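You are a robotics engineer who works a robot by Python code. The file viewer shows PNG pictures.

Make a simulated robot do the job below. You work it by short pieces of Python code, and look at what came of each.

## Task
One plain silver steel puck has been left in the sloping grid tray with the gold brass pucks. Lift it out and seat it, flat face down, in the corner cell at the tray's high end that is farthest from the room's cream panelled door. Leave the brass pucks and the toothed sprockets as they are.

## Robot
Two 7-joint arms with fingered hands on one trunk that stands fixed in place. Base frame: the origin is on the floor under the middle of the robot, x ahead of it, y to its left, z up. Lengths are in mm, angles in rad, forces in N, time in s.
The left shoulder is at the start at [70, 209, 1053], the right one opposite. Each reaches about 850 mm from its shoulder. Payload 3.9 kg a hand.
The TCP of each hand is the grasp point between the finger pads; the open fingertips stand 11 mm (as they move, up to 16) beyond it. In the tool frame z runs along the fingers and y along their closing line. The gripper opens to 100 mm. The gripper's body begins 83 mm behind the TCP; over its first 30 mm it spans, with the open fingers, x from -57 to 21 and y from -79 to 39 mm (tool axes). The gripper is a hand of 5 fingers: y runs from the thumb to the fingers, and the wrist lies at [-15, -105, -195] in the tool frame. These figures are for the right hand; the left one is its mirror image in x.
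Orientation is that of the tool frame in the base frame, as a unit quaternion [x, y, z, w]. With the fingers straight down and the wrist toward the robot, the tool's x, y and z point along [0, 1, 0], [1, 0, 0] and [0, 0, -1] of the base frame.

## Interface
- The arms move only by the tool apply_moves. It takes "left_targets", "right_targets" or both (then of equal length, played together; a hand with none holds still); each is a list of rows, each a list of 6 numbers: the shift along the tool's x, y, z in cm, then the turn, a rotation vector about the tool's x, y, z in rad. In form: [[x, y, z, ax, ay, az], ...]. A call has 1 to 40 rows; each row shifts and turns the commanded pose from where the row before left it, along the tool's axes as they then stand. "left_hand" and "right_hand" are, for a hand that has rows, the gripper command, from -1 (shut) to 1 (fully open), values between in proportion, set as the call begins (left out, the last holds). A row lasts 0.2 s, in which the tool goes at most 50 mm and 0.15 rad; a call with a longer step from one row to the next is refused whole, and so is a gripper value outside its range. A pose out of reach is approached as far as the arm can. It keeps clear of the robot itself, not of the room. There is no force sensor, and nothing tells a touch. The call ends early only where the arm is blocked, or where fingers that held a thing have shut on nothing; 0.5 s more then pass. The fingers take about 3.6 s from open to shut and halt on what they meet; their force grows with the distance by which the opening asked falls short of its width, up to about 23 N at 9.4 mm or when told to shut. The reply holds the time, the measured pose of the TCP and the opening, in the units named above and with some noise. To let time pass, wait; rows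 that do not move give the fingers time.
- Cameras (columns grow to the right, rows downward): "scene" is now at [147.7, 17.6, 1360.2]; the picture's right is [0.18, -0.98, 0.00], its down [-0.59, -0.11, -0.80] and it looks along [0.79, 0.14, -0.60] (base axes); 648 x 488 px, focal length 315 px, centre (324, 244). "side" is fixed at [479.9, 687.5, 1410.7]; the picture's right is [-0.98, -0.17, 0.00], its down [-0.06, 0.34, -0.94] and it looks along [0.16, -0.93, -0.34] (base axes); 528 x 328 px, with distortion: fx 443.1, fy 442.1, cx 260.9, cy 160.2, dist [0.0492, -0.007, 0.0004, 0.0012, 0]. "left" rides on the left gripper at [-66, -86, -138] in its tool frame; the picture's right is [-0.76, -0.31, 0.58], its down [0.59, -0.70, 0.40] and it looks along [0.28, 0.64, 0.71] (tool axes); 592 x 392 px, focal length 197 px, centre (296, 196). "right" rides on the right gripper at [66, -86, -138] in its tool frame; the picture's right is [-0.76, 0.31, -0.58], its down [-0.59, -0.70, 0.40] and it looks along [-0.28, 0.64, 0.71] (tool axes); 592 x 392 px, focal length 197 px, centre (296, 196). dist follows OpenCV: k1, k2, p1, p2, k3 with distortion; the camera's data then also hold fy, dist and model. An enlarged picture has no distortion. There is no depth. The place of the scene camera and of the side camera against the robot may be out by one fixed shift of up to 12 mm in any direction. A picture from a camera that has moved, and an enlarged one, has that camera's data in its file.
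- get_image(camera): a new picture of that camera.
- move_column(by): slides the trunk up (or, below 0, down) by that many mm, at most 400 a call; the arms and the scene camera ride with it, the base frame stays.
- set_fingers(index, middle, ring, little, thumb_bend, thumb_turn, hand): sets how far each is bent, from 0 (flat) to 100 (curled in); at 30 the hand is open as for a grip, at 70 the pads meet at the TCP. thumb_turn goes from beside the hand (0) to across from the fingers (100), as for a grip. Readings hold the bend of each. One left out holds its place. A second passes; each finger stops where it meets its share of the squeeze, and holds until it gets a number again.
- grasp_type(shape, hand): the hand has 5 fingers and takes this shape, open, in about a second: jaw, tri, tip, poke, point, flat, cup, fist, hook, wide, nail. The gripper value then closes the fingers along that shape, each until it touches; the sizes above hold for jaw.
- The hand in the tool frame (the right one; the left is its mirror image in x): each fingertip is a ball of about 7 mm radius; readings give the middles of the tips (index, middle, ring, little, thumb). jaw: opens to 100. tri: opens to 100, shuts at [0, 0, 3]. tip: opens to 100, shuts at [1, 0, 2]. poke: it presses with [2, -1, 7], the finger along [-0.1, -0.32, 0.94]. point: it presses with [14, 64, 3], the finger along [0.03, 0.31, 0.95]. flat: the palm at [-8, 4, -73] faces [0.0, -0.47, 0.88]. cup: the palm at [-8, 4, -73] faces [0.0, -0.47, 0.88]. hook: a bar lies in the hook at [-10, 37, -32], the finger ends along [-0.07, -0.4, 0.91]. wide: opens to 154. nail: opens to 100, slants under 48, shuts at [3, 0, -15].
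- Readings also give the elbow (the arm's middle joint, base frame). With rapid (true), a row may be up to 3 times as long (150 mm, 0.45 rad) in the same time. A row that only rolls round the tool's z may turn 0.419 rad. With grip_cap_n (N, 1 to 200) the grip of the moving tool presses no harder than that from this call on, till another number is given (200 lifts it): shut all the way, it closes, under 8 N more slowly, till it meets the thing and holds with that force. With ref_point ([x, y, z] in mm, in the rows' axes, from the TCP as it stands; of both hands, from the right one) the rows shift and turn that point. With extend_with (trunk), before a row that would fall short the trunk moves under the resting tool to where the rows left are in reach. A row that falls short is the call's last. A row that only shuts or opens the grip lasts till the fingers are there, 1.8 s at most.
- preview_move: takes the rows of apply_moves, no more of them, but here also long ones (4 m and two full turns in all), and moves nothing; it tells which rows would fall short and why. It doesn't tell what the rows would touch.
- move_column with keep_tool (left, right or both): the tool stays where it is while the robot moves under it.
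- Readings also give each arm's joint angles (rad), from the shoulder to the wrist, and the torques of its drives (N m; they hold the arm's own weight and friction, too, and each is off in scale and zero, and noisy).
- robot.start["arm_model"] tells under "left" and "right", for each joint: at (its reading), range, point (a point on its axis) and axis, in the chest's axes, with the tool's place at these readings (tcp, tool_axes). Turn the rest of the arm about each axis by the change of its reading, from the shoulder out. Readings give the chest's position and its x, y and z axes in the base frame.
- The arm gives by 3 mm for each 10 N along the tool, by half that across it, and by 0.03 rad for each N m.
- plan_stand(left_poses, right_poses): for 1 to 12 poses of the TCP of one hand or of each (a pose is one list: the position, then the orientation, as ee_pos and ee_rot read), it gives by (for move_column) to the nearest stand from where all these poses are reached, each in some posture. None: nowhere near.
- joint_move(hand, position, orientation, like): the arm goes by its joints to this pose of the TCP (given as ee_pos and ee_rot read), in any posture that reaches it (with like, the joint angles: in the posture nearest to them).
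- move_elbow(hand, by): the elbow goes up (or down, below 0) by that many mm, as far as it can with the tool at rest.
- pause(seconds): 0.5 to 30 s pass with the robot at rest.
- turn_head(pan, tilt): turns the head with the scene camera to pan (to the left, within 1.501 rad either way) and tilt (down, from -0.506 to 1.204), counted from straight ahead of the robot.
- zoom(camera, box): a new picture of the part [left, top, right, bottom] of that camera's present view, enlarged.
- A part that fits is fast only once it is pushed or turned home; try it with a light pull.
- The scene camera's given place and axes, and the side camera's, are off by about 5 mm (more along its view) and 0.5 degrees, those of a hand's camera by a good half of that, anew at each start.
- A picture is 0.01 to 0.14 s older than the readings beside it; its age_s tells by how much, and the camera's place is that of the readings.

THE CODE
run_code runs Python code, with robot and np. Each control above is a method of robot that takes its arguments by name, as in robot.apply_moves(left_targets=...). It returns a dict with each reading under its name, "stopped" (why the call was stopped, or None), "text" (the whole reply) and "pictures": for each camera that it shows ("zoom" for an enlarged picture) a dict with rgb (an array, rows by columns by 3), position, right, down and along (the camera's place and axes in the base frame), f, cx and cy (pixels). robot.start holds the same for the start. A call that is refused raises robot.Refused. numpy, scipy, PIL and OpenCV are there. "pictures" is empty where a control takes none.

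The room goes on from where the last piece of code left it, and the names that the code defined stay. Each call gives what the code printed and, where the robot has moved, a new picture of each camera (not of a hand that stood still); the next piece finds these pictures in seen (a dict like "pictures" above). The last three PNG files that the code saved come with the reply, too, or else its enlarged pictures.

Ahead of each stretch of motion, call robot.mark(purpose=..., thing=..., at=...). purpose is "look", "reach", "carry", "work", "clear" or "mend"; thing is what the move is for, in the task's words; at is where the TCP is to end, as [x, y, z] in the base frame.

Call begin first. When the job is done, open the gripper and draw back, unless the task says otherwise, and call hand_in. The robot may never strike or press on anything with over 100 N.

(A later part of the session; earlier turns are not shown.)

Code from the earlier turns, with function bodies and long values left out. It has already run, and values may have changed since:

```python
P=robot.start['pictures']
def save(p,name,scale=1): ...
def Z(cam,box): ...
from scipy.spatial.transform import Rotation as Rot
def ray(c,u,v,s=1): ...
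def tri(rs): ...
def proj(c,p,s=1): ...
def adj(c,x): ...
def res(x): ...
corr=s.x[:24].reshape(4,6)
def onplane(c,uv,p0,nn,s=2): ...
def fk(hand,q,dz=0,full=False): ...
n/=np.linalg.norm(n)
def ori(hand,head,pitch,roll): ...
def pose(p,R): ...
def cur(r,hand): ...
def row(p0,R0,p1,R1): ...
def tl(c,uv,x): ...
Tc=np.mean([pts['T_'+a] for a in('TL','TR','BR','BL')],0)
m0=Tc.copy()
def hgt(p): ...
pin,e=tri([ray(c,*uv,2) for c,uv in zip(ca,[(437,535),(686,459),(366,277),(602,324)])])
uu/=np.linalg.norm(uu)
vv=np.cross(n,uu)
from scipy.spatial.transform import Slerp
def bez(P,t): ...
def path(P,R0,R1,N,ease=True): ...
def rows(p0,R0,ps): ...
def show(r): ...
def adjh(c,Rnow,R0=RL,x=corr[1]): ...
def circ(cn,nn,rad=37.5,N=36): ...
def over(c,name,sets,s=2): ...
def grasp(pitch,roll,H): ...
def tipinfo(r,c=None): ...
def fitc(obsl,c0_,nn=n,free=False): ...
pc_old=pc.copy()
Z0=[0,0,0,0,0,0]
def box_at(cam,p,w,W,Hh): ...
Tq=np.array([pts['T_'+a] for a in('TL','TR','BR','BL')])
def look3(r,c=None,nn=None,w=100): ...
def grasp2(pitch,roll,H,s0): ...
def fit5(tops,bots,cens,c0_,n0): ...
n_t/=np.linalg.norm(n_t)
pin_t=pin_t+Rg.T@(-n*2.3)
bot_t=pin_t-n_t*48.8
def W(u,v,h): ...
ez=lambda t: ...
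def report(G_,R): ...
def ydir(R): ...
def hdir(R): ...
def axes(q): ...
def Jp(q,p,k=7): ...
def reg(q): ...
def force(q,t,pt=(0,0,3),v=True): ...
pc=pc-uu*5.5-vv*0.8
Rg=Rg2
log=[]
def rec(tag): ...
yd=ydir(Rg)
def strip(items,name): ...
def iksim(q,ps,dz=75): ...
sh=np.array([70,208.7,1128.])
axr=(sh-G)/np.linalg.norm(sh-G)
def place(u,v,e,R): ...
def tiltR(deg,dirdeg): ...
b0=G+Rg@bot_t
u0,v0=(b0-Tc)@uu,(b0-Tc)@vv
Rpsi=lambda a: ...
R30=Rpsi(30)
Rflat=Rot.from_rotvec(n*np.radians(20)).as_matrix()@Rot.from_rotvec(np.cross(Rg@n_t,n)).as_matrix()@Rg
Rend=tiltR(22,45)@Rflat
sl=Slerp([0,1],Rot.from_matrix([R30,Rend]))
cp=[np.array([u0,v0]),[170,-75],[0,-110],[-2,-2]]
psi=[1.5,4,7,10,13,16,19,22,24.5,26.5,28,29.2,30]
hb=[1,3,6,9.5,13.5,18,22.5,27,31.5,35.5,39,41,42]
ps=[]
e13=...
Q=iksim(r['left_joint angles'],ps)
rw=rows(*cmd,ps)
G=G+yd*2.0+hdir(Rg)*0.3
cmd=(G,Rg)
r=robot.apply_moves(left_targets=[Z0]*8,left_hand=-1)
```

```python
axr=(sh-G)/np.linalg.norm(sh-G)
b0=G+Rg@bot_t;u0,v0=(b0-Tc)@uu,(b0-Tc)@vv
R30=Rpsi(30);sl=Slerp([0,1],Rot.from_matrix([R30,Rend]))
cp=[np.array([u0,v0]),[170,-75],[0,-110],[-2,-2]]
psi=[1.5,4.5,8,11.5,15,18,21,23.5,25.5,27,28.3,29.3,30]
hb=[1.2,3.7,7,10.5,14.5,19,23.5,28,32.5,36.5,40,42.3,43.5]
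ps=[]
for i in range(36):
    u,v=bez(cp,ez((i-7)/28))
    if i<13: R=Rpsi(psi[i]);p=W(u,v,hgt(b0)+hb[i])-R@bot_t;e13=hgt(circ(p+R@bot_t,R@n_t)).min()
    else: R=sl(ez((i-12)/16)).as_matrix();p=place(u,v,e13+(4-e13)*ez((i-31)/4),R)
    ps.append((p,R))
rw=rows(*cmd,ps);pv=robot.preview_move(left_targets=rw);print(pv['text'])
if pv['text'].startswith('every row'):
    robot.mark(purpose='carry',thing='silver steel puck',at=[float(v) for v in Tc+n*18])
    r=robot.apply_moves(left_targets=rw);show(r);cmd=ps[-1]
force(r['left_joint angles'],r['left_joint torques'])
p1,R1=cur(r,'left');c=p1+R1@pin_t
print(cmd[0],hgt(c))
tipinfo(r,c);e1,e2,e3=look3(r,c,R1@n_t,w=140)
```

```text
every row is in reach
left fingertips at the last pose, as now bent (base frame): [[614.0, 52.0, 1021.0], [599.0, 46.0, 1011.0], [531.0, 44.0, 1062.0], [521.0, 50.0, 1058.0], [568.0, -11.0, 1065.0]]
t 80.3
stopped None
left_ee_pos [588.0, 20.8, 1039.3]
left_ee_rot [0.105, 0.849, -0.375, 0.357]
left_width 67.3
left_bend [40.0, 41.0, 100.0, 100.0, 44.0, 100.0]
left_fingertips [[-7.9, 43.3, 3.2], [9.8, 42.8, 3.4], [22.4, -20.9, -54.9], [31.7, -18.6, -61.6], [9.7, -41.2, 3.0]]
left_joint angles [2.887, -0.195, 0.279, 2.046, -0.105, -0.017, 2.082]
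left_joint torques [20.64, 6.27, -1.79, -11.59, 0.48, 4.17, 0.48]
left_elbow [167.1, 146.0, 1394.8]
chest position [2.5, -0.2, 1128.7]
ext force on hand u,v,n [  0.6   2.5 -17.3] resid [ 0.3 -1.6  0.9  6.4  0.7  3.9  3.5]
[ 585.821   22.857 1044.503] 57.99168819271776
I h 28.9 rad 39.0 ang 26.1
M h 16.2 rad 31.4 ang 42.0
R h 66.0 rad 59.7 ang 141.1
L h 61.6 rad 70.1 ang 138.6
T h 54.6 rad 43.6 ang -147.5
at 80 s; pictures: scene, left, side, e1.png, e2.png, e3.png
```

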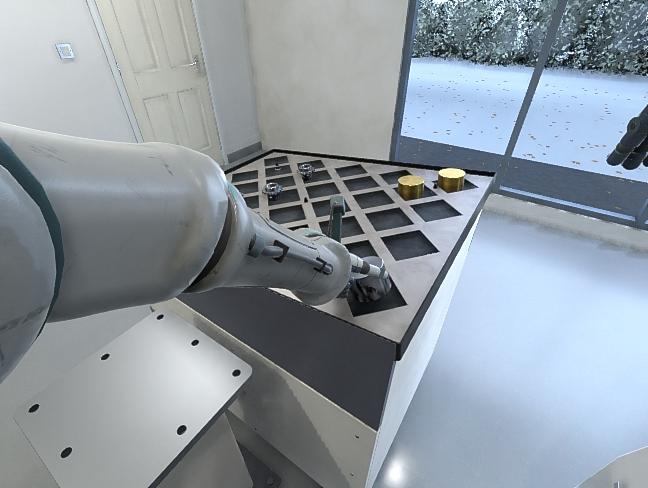

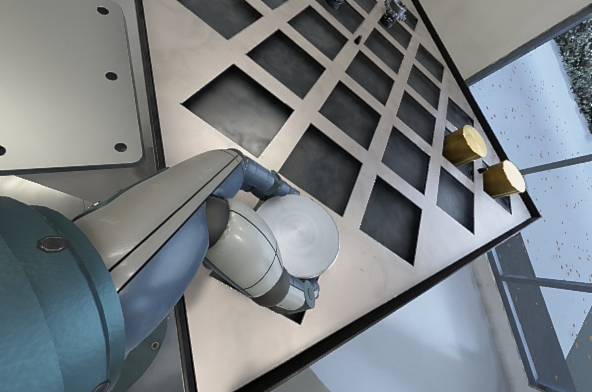

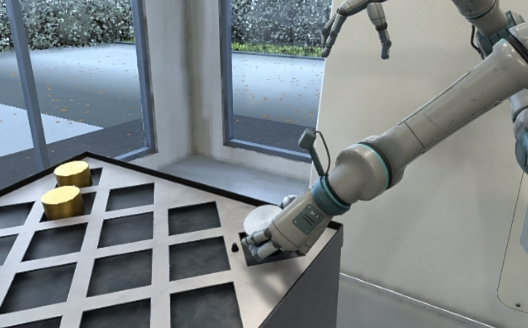

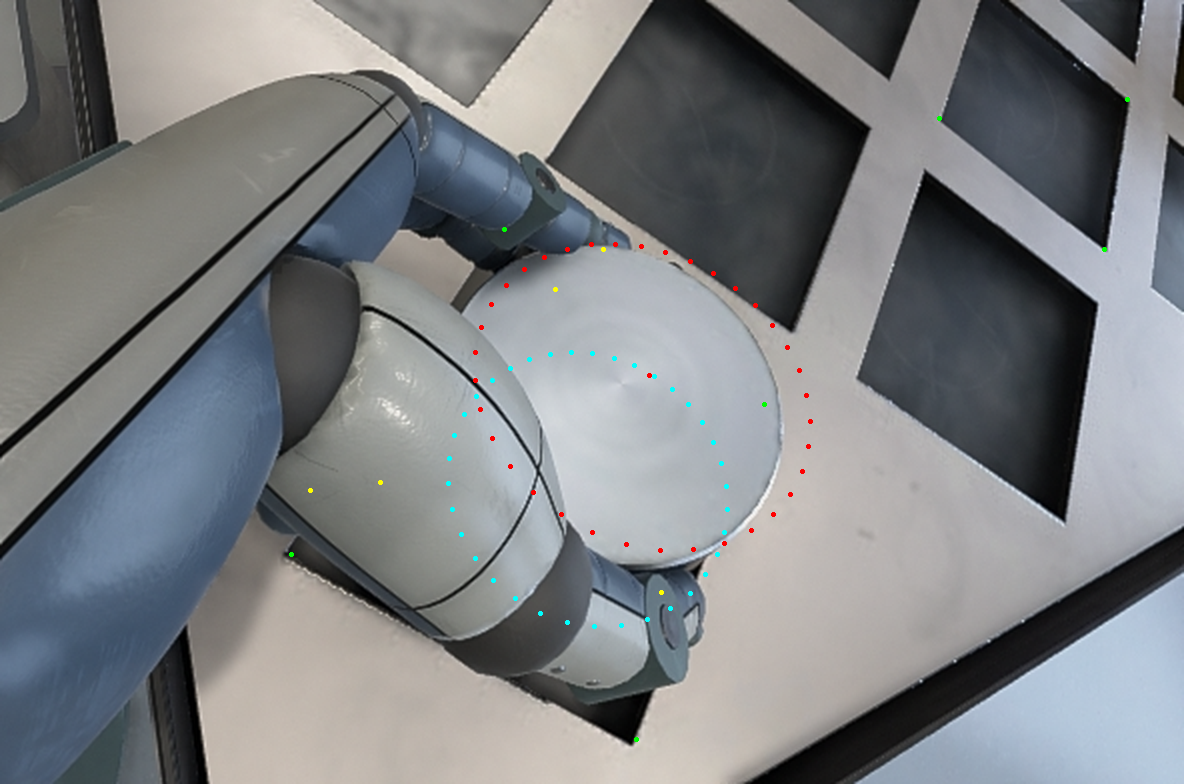

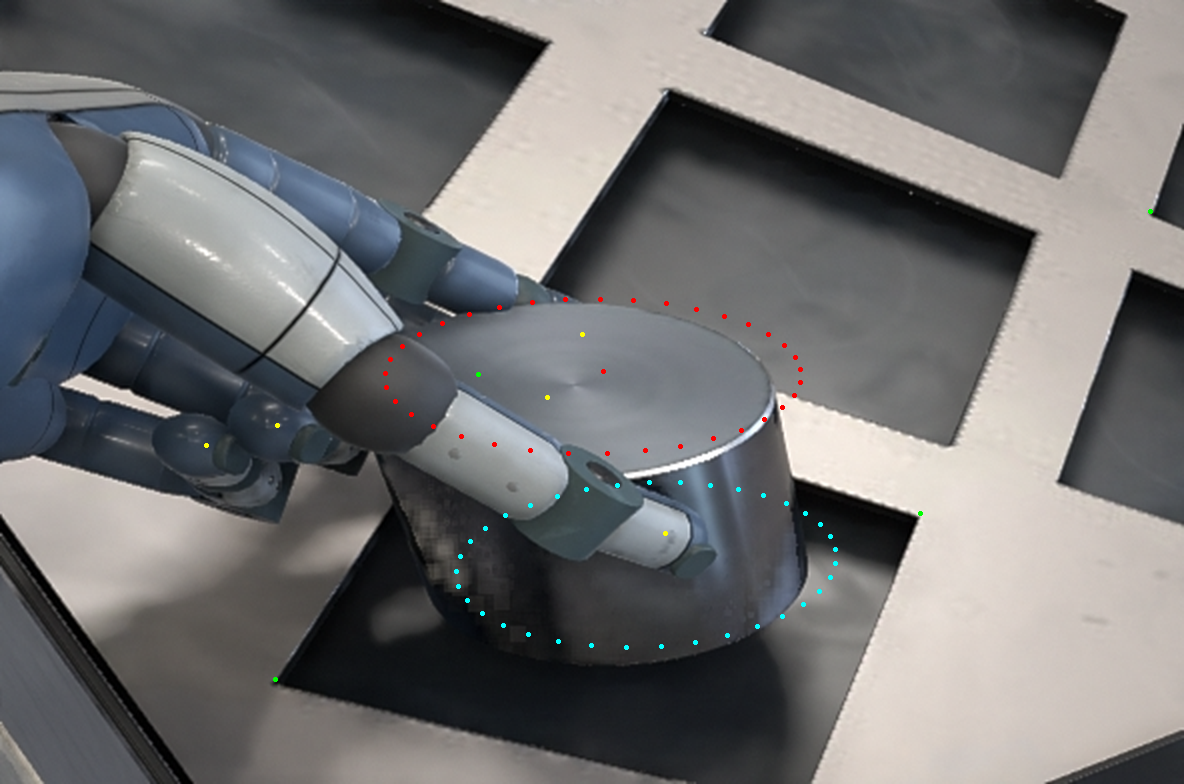

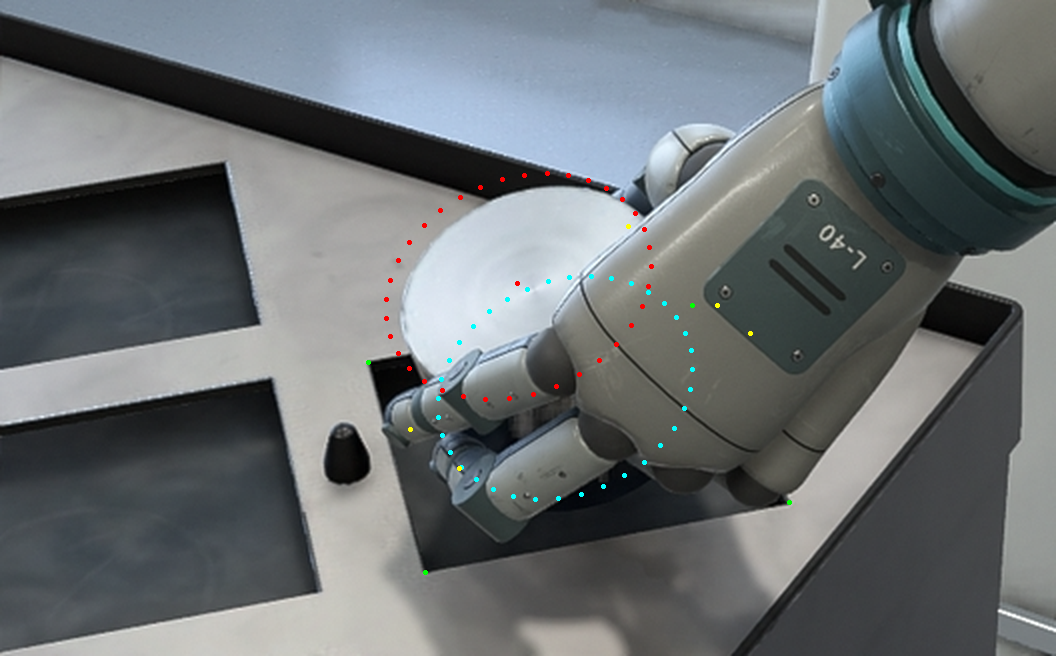

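```python
t1=[(465,310),(505,268),(610,248),(680,268),(750,332),(783,430),(762,503),(715,552),(650,571),(590,550)]
t2=[(450,317),(575,302),(680,315),(750,350),(777,395),(740,442),(650,475)]
t3=[(399,310),(420,368),(430,243),(490,202),(560,185),(620,200)]
c5,n5,rms=fit5([(e1,t1),(e2,t2),(e3,t3)],[(e2,[(450,622),(520,655),(610,666),(700,653),(780,615)]),(e3,[(600,505)])],[(e1,(624,383)),(e2,(575,383)),(e3,(533,290))],c,R1@n_t)
bc=c5-n5*48.8;cb=circ(bc,n5);lo=cb[np.argmin(hgt(cb))]
print(c5,hgt(c5),'tilt u,v',np.degrees(np.arcsin([n5@uu,n5@vv])),rms,'lowest',hgt(lo),(lo-Tc)@uu,(lo-Tc)@vv,'cell',(bc-Tc)@uu,(bc-Tc)@vv)
tp=p1+np.array(r['left_fingertips'])@R1.T
print(' depth under top',((c5-tp)@n5).round(1),'rad',np.linalg.norm(np.cross(tp-c5,n5),axis=1).round(1), R1.T@(c5-p1),R1.T@n5)
print(fk('left',r['left_joint angles'],75.7)[0],p1,cmd[0],Rot.from_matrix(R1@cmd[1].T).as_rotvec())
nt=R1.T@n5;bt=R1.T@(bc-p1)
for res_t in (0,3,6):
    axv=np.cross(n5,n);ang=np.arcsin(np.linalg.norm(axv));axv/=np.linalg.norm(axv)
    R=Rot.from_rotvec(axv*(ang-np.radians(res_t))).as_matrix()@R1
    p=W(1,1,-14.3+37.5*np.sin(np.radians(res_t)))-R@bt
    print(res_t,p,hgt(p),[(np.array([(t-Tc)@uu,(t-Tc)@vv,hgt(t)]).round().tolist()) for t in p+np.vstack([r['left_fingertips'],[[44,14,-47],[47,20,-80.5],[15,-105,-195]]])@R.T])
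```

```text
[ 584.671   25.863 1050.677] 56.184272963909486 tilt u,v [12.618 13.366] 3.116440110626462 lowest -1.9765711520078333 20.19885381719409 28.529133641407288 cell -2.151422571842846 0.8664473746965561
 depth under top [14.2 27.9 -7.9 -4.5 14.8] rad [47.6 43.4 54.5 64.7 39.6] [ -5.839  -4.349 -10.636] [-0.773 -0.152 -0.616]
[ 585.497   21.615 1041.784] [ 588.    20.8 1039.3] [ 585.821   22.857 1044.503] [-0.     0.002 -0.007]
0 [ 585.419    8.8   1018.941] 22.777051919240918 [[45.0, 20.0, 20.0], [36.0, 27.0, 7.0], [-43.0, 33.0, 42.0], [-49.0, 43.0, 39.0], [-30.0, -24.0, 20.0], [-23.0, 58.0, 16.0], [-33.0, 85.0, 33.0], [-162.0, 74.0, 147.0]]
3 [ 586.233   10.791 1020.499] 24.59267027958969 [[46.0, 21.0, 20.0], [37.0, 27.0, 6.0], [-41.0, 35.0, 45.0], [-47.0, 45.0, 41.0], [-28.0, -23.0, 24.0], [-22.0, 59.0, 16.0], [-32.0, 87.0, 33.0], [-156.0, 80.0, 152.0]]
6 [ 587.037   12.76  1021.952] 26.3016865340982 [[47.0, 22.0, 20.0], [37.0, 28.0, 6.0], [-39.0, 37.0, 47.0], [-45.0, 47.0, 43.0], [-27.0, -21.0, 28.0], [-21.0, 60.0, 17.0], [-30.0, 89.0, 33.0], [-150.0, 86.0, 156.0]]
at 80 s; pictures: none, as the robot has not moved
```

```python
off=cmd[0]-0.5*(p1+fk('left',r['left_joint angles'],75.7)[0]);a0=np.degrees(ang)
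seq=[(a0,-3.3),(a0-.3,-6),(a0-.7,-9.5),(a0-1.2,-12.5),(a0-2,-14.8),(14,-16),(11,-16.3),(7.5,-16.3),(4.5,-16.3),(2,-16.5),(0,-17.3),(-1,-18.5)]
ps=[]
for i,(a,e) in enumerate(seq):
    D=Rot.from_rotvec(axv*(ang-np.radians(a))).as_matrix();t=(i+1)/len(seq)
    p=W(-2.1+2.1*t,0.9,e+37.5*np.sin(np.radians(max(a,0))))-D@R1@bt+off
    ps.append((p,D@cmd[1]))
robot.mark(purpose='carry',thing='silver steel puck',at=[float(v) for v in ps[-1][0]])
r=robot.apply_moves(left_targets=rows(*cmd,ps));show(r);cmd=ps[-1]
force(r['left_joint angles'],r['left_joint torques'])
c=W(0,1,34.5);print(cmd[0])
tipinfo(r,c);e1,e2,e3=look3(r,c,n,w=140)
```

```text
t 84.6
stopped None
left_ee_pos [584.9, 8.5, 1017.5]
left_ee_rot [0.181, 0.872, -0.228, 0.393]
left_width 67.0
left_bend [41.0, 41.0, 100.0, 100.0, 44.0, 100.0]
left_fingertips [[-7.6, 43.2, 2.1], [9.8, 42.8, 3.4], [22.4, -20.9, -54.9], [31.7, -18.6, -61.6], [7.7, -41.0, 3.3]]
left_joint angles [2.815, -0.229, 0.445, 2.039, 1.262, 0.478, 0.323]
left_joint torques [16.6, 6.31, -0.39, -8.09, -0.81, 0.92, 0.19]
left_elbow [183.8, 132.7, 1381.1]
chest position [1.5, 0.9, 1129.6]
ext force on hand u,v,n [  4.4   0.3 -10. ] resid [ 0.  -0.7 -0.1  1.  -1.7  0.1  1.3]
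[ 583.145    8.923 1018.942]
I h 20.2 rad 47.8 ang 24.3
M h 5.9 rad 44.2 ang 36.0
R h 40.3 rad 54.2 ang 144.7
L h 36.9 rad 64.5 ang 140.3
T h 18.7 rad 38.8 ang -137.8
at 85 s; pictures: scene, left, side, e1.png, e2.png, e3.png
```

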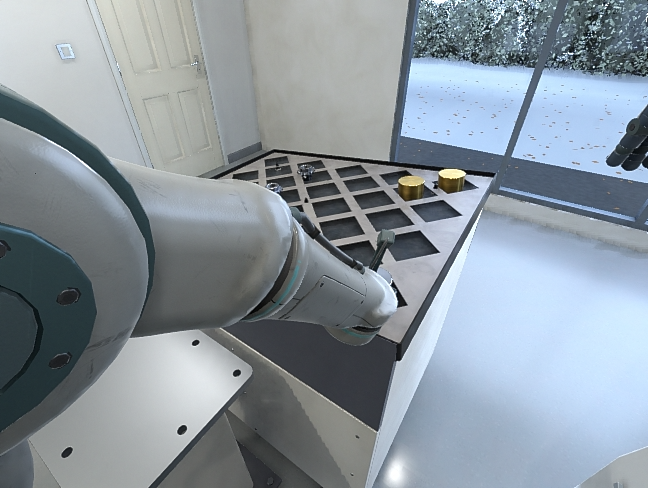

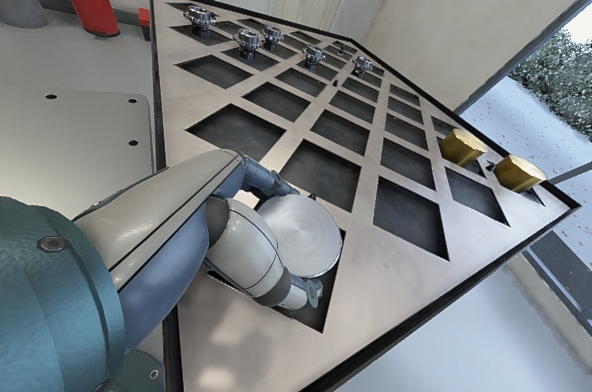

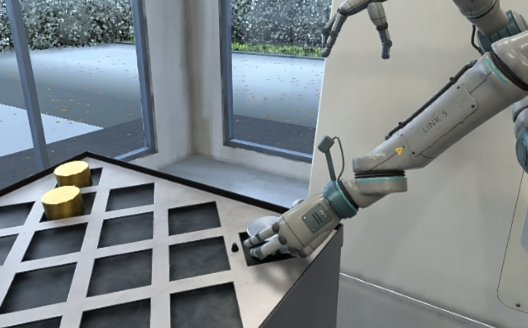

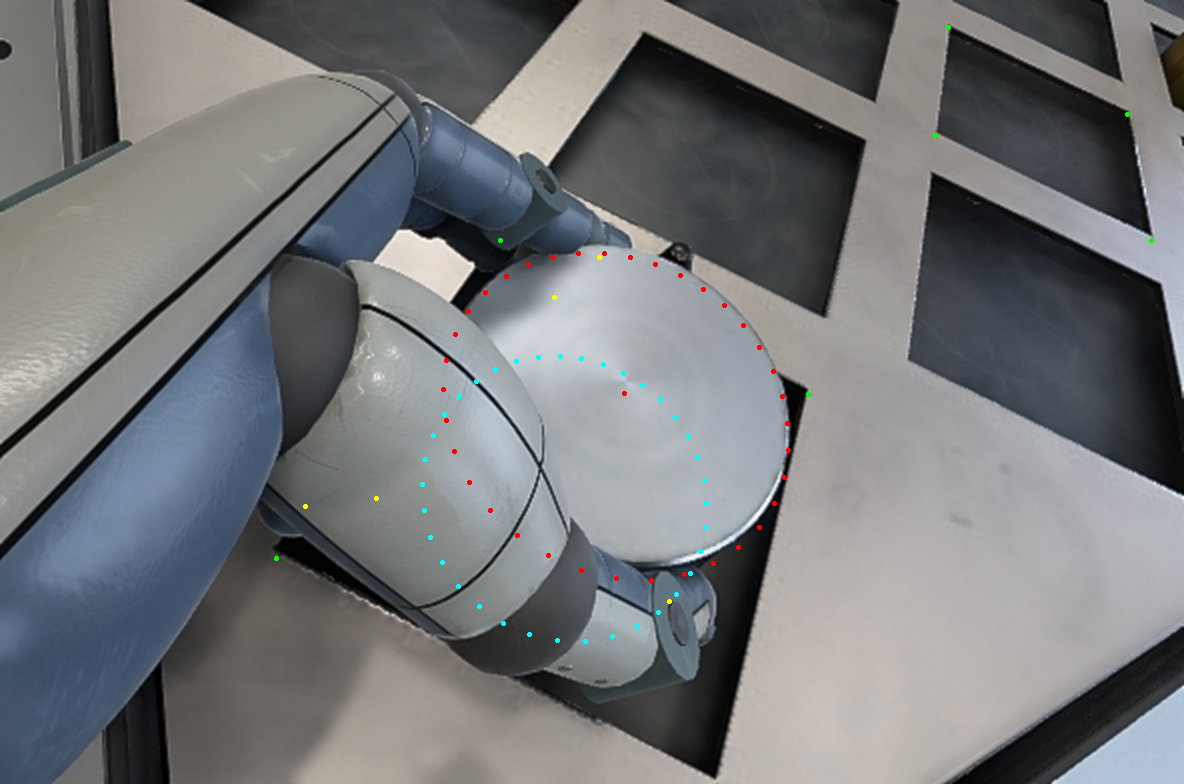

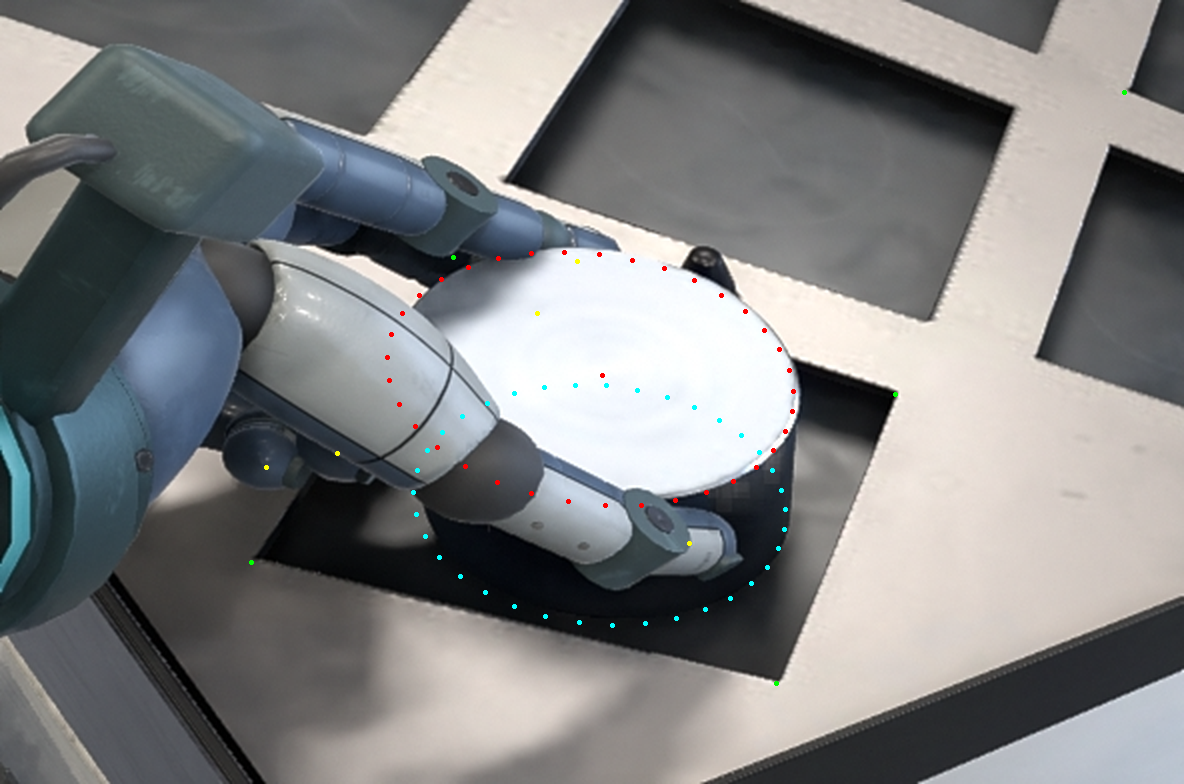

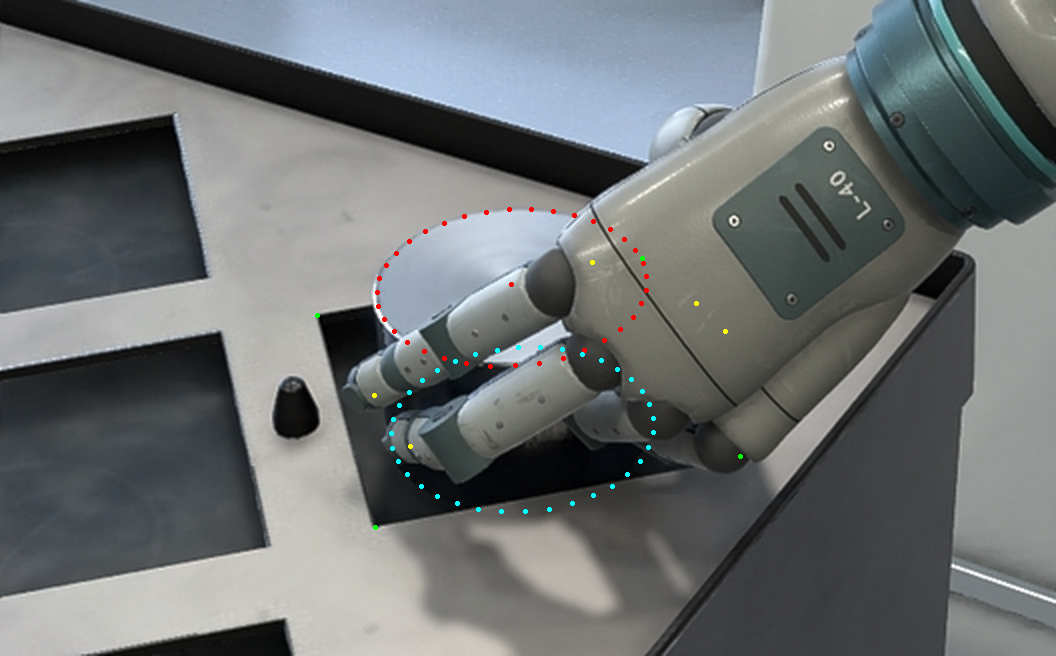

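```python
end=np.array([610,170,1140.]);hdn=hdir(cmd[1])
ps=path([cmd[0],cmd[0]+n*70-hdn*8,cmd[0]+n*110-hdn*15,end],cmd[1],cmd[1],12);rw=rows(*cmd,ps)
pv=robot.preview_move(left_targets=rw);print(pv['text'])
robot.mark(purpose='clear',thing='silver steel puck',at=[float(v) for v in end])
r=robot.apply_moves(left_targets=[Z0],left_hand=0.86);show(r)
if pv['text'].startswith('every row') and r['left_width']>86:
    r=robot.apply_moves(left_targets=rw,left_hand=1);show(r);cmd=ps[-1]
cr=robot.get_image(camera='right')['pictures']['right'];cs=robot.get_image(camera='scene')['pictures']['scene']
k1=adj(Z('scene',box_at(cs,c-n*15,150,648,488)),corr[0]);k2=adj(Z('right',box_at(cr,c-n*15,140,592,392)),corr[2]);k3=adj(Z('side',box_at(P['side'],c-n*15,160,528,328)),corr[3])
for cam,nm in((k1,'k1'),(k2,'k2'),(k3,'k3')): over(cam,nm+'.png',[(circ(c,n),'red'),(Tq,'lime')])
```

```text
every row is in reach
left fingertips at the last pose, as now bent (base frame): [[638.0, 202.0, 1131.0], [627.0, 204.0, 1116.0], [552.0, 185.0, 1157.0], [543.0, 192.0, 1154.0], [585.0, 134.0, 1140.0]]
t 85.9
stopped None
left_ee_pos [580.7, 7.0, 1017.2]
left_ee_rot [0.181, 0.872, -0.228, 0.393]
left_width 95.4
left_bend [32.0, 32.0, 94.0, 97.0, 32.0, 98.0]
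left_fingertips [[-8.6, 53.4, 0.8], [9.2, 53.6, 4.2], [25.0, -16.4, -40.7], [32.9, -16.2, -50.1], [1.1, -55.4, 2.8]]
left_joint angles [2.813, -0.23, 0.447, 2.04, 1.26, 0.48, 0.328]
left_joint torques [11.82, 4.98, -0.44, -6.14, -0.49, 0.64, -0.12]
left_elbow [185.1, 131.1, 1381.3]
chest position [-1.0, 1.4, 1128.9]
t 88.9
stopped None
left_ee_pos [610.2, 169.9, 1138.7]
left_ee_rot [0.182, 0.872, -0.228, 0.392]
left_width 99.9
left_bend [30.0, 30.0, 93.0, 96.0, 28.0, 98.0]
left_fingertips [[-8.9, 55.7, 0.2], [8.4, 56.7, 3.1], [24.5, -16.8, -40.7], [32.9, -16.7, -49.6], [0.2, -57.7, 2.7]]
left_joint angles [2.754, 0.796, 0.63, 2.009, 1.124, 1.038, -0.798]
left_joint torques [12.19, -4.04, 5.71, -4.61, -0.7, -0.61, -0.05]
left_elbow [172.2, 402.1, 1316.4]
chest position [-0.0, 1.3, 1127.2]
at 89 s; pictures: scene, left, side, k1.png, k2.png, k3.png
```

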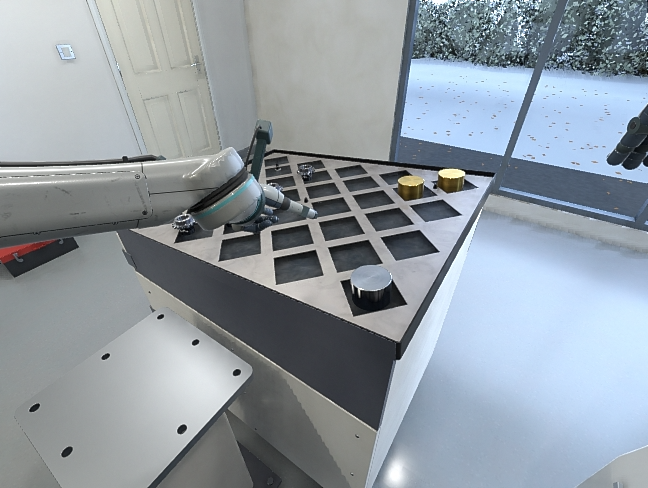

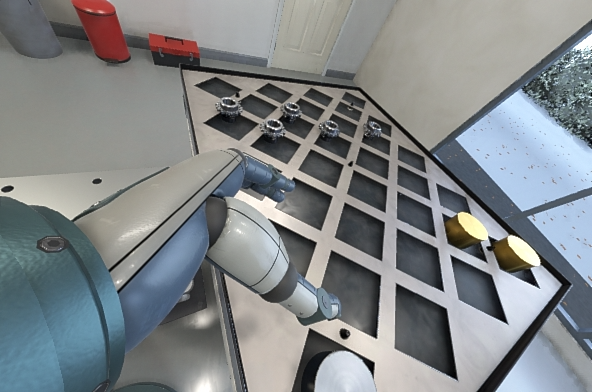

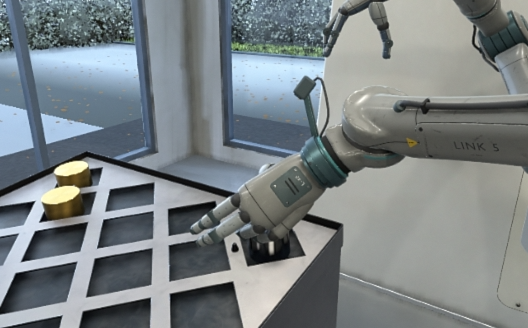

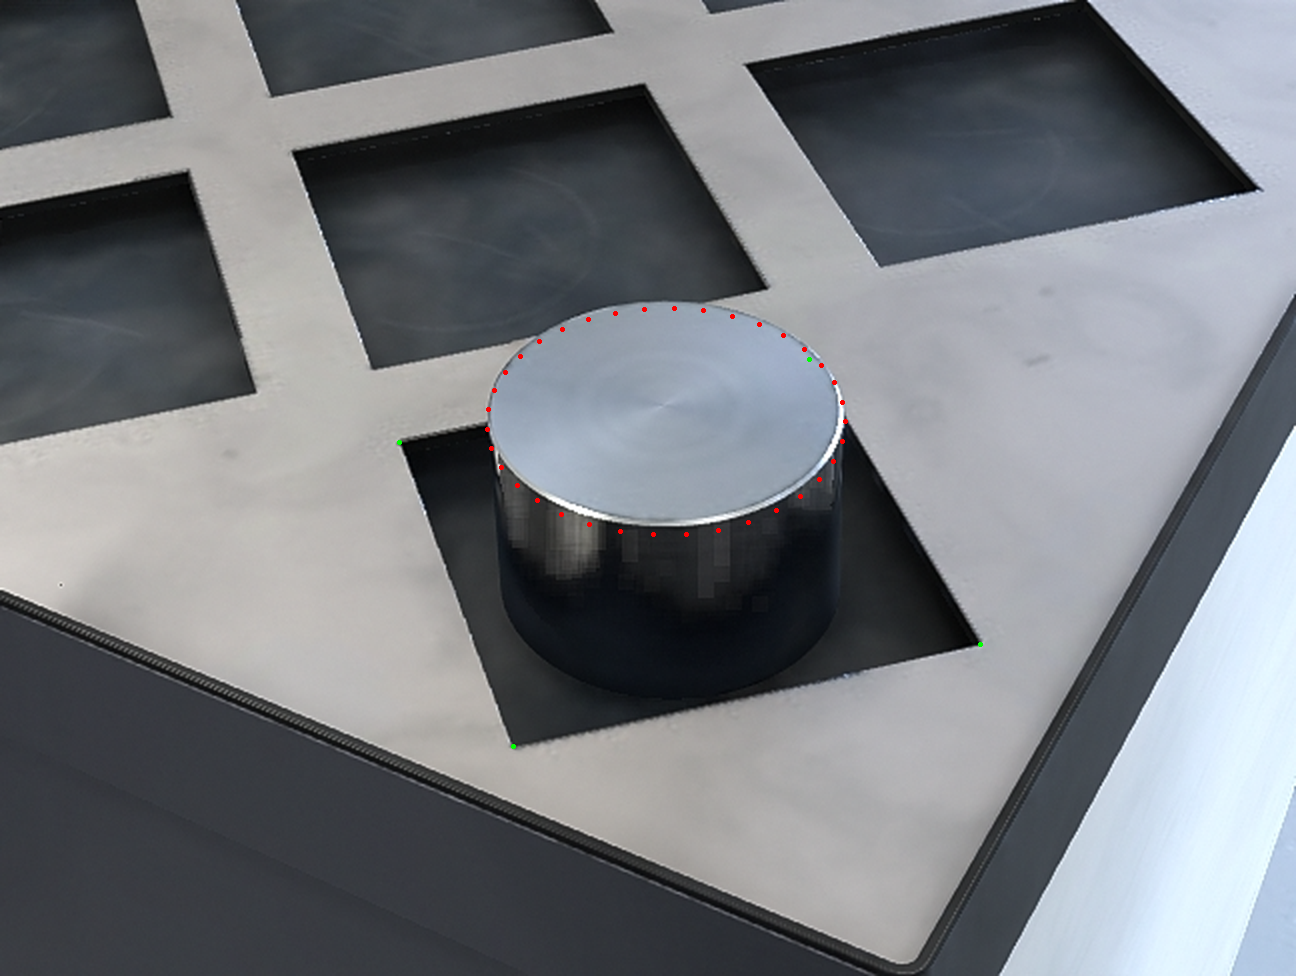

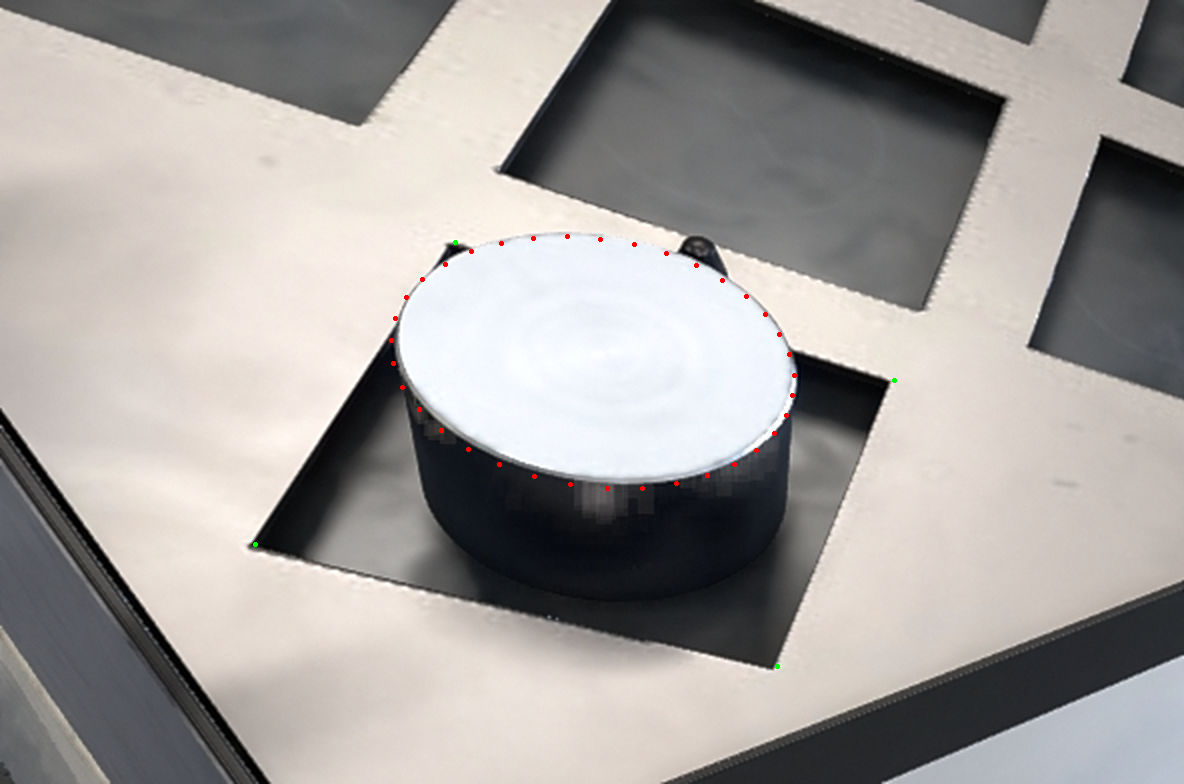

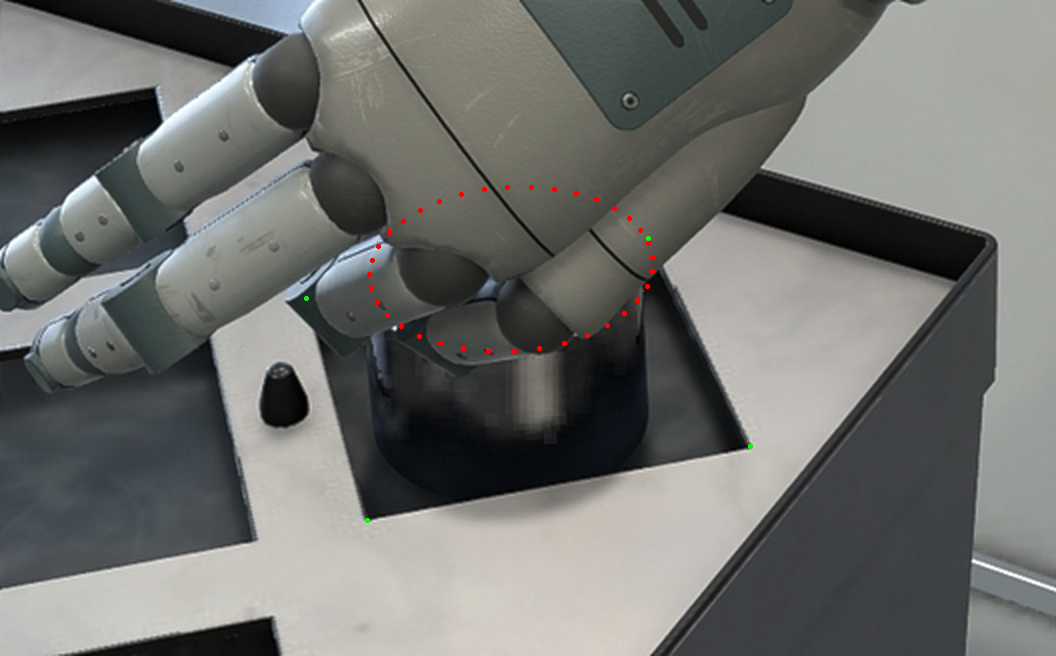

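```python
c5,n5,rms=fit5([(k1,[(488,412),(560,325),(665,301),(790,335),(845,410),(780,500),(668,527),(550,499)]),(k2,[(395,340),(470,250),(570,232),(740,287),(798,380),(630,485),(480,451)])],[(k3,[(400,478),(630,455)])],[(k1,(664,406))],c,n)
print('top h',hgt(c5),'tilt',np.degrees(np.arccos(n5@n)),'cell',(c5-Tc)@uu,(c5-Tc)@vv,rms)
p1,R1=cur(r,'left');cl=adjh(robot.get_image(camera='left')['pictures']['left'],R1)
door=onplane(cl,(297,73),np.zeros(3),np.array([0,0,1.]),1);print('door',door,np.linalg.norm((door-Tc)[:2]),np.linalg.norm(door[:2]-[1073,-213]))
print('sprockets',[onplane(cl,uv,m0+n*30,n,1).round() for uv in((374,126),(330,125),(291,107),(273,124),(228,102))])
print('brass',[onplane(adj(cs,corr[0]),uv,pc_old,n,1).round() for uv in((412,180),(452,173))])
```

```text
top h 34.87834532259795 tilt 0.6172333682474298 cell 2.159866443671709 0.5559633393160527 2.3295987697990497
door [2860.887 1852.725    0.   ] 2936.6184522451103 2731.98829095851
sprockets [array([1197.,  280.,  963.]), array([1029.,  356.,  963.]), array([979., 474., 952.]), array([863., 430., 963.]), array([816., 553., 951.])]
brass [array([1040.,  -83., 1018.]), array([1086., -200., 1029.])]
at 89 s; pictures: none, as the robot has not moved
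```

Request:
hand_in()

```text
Handed in.
```

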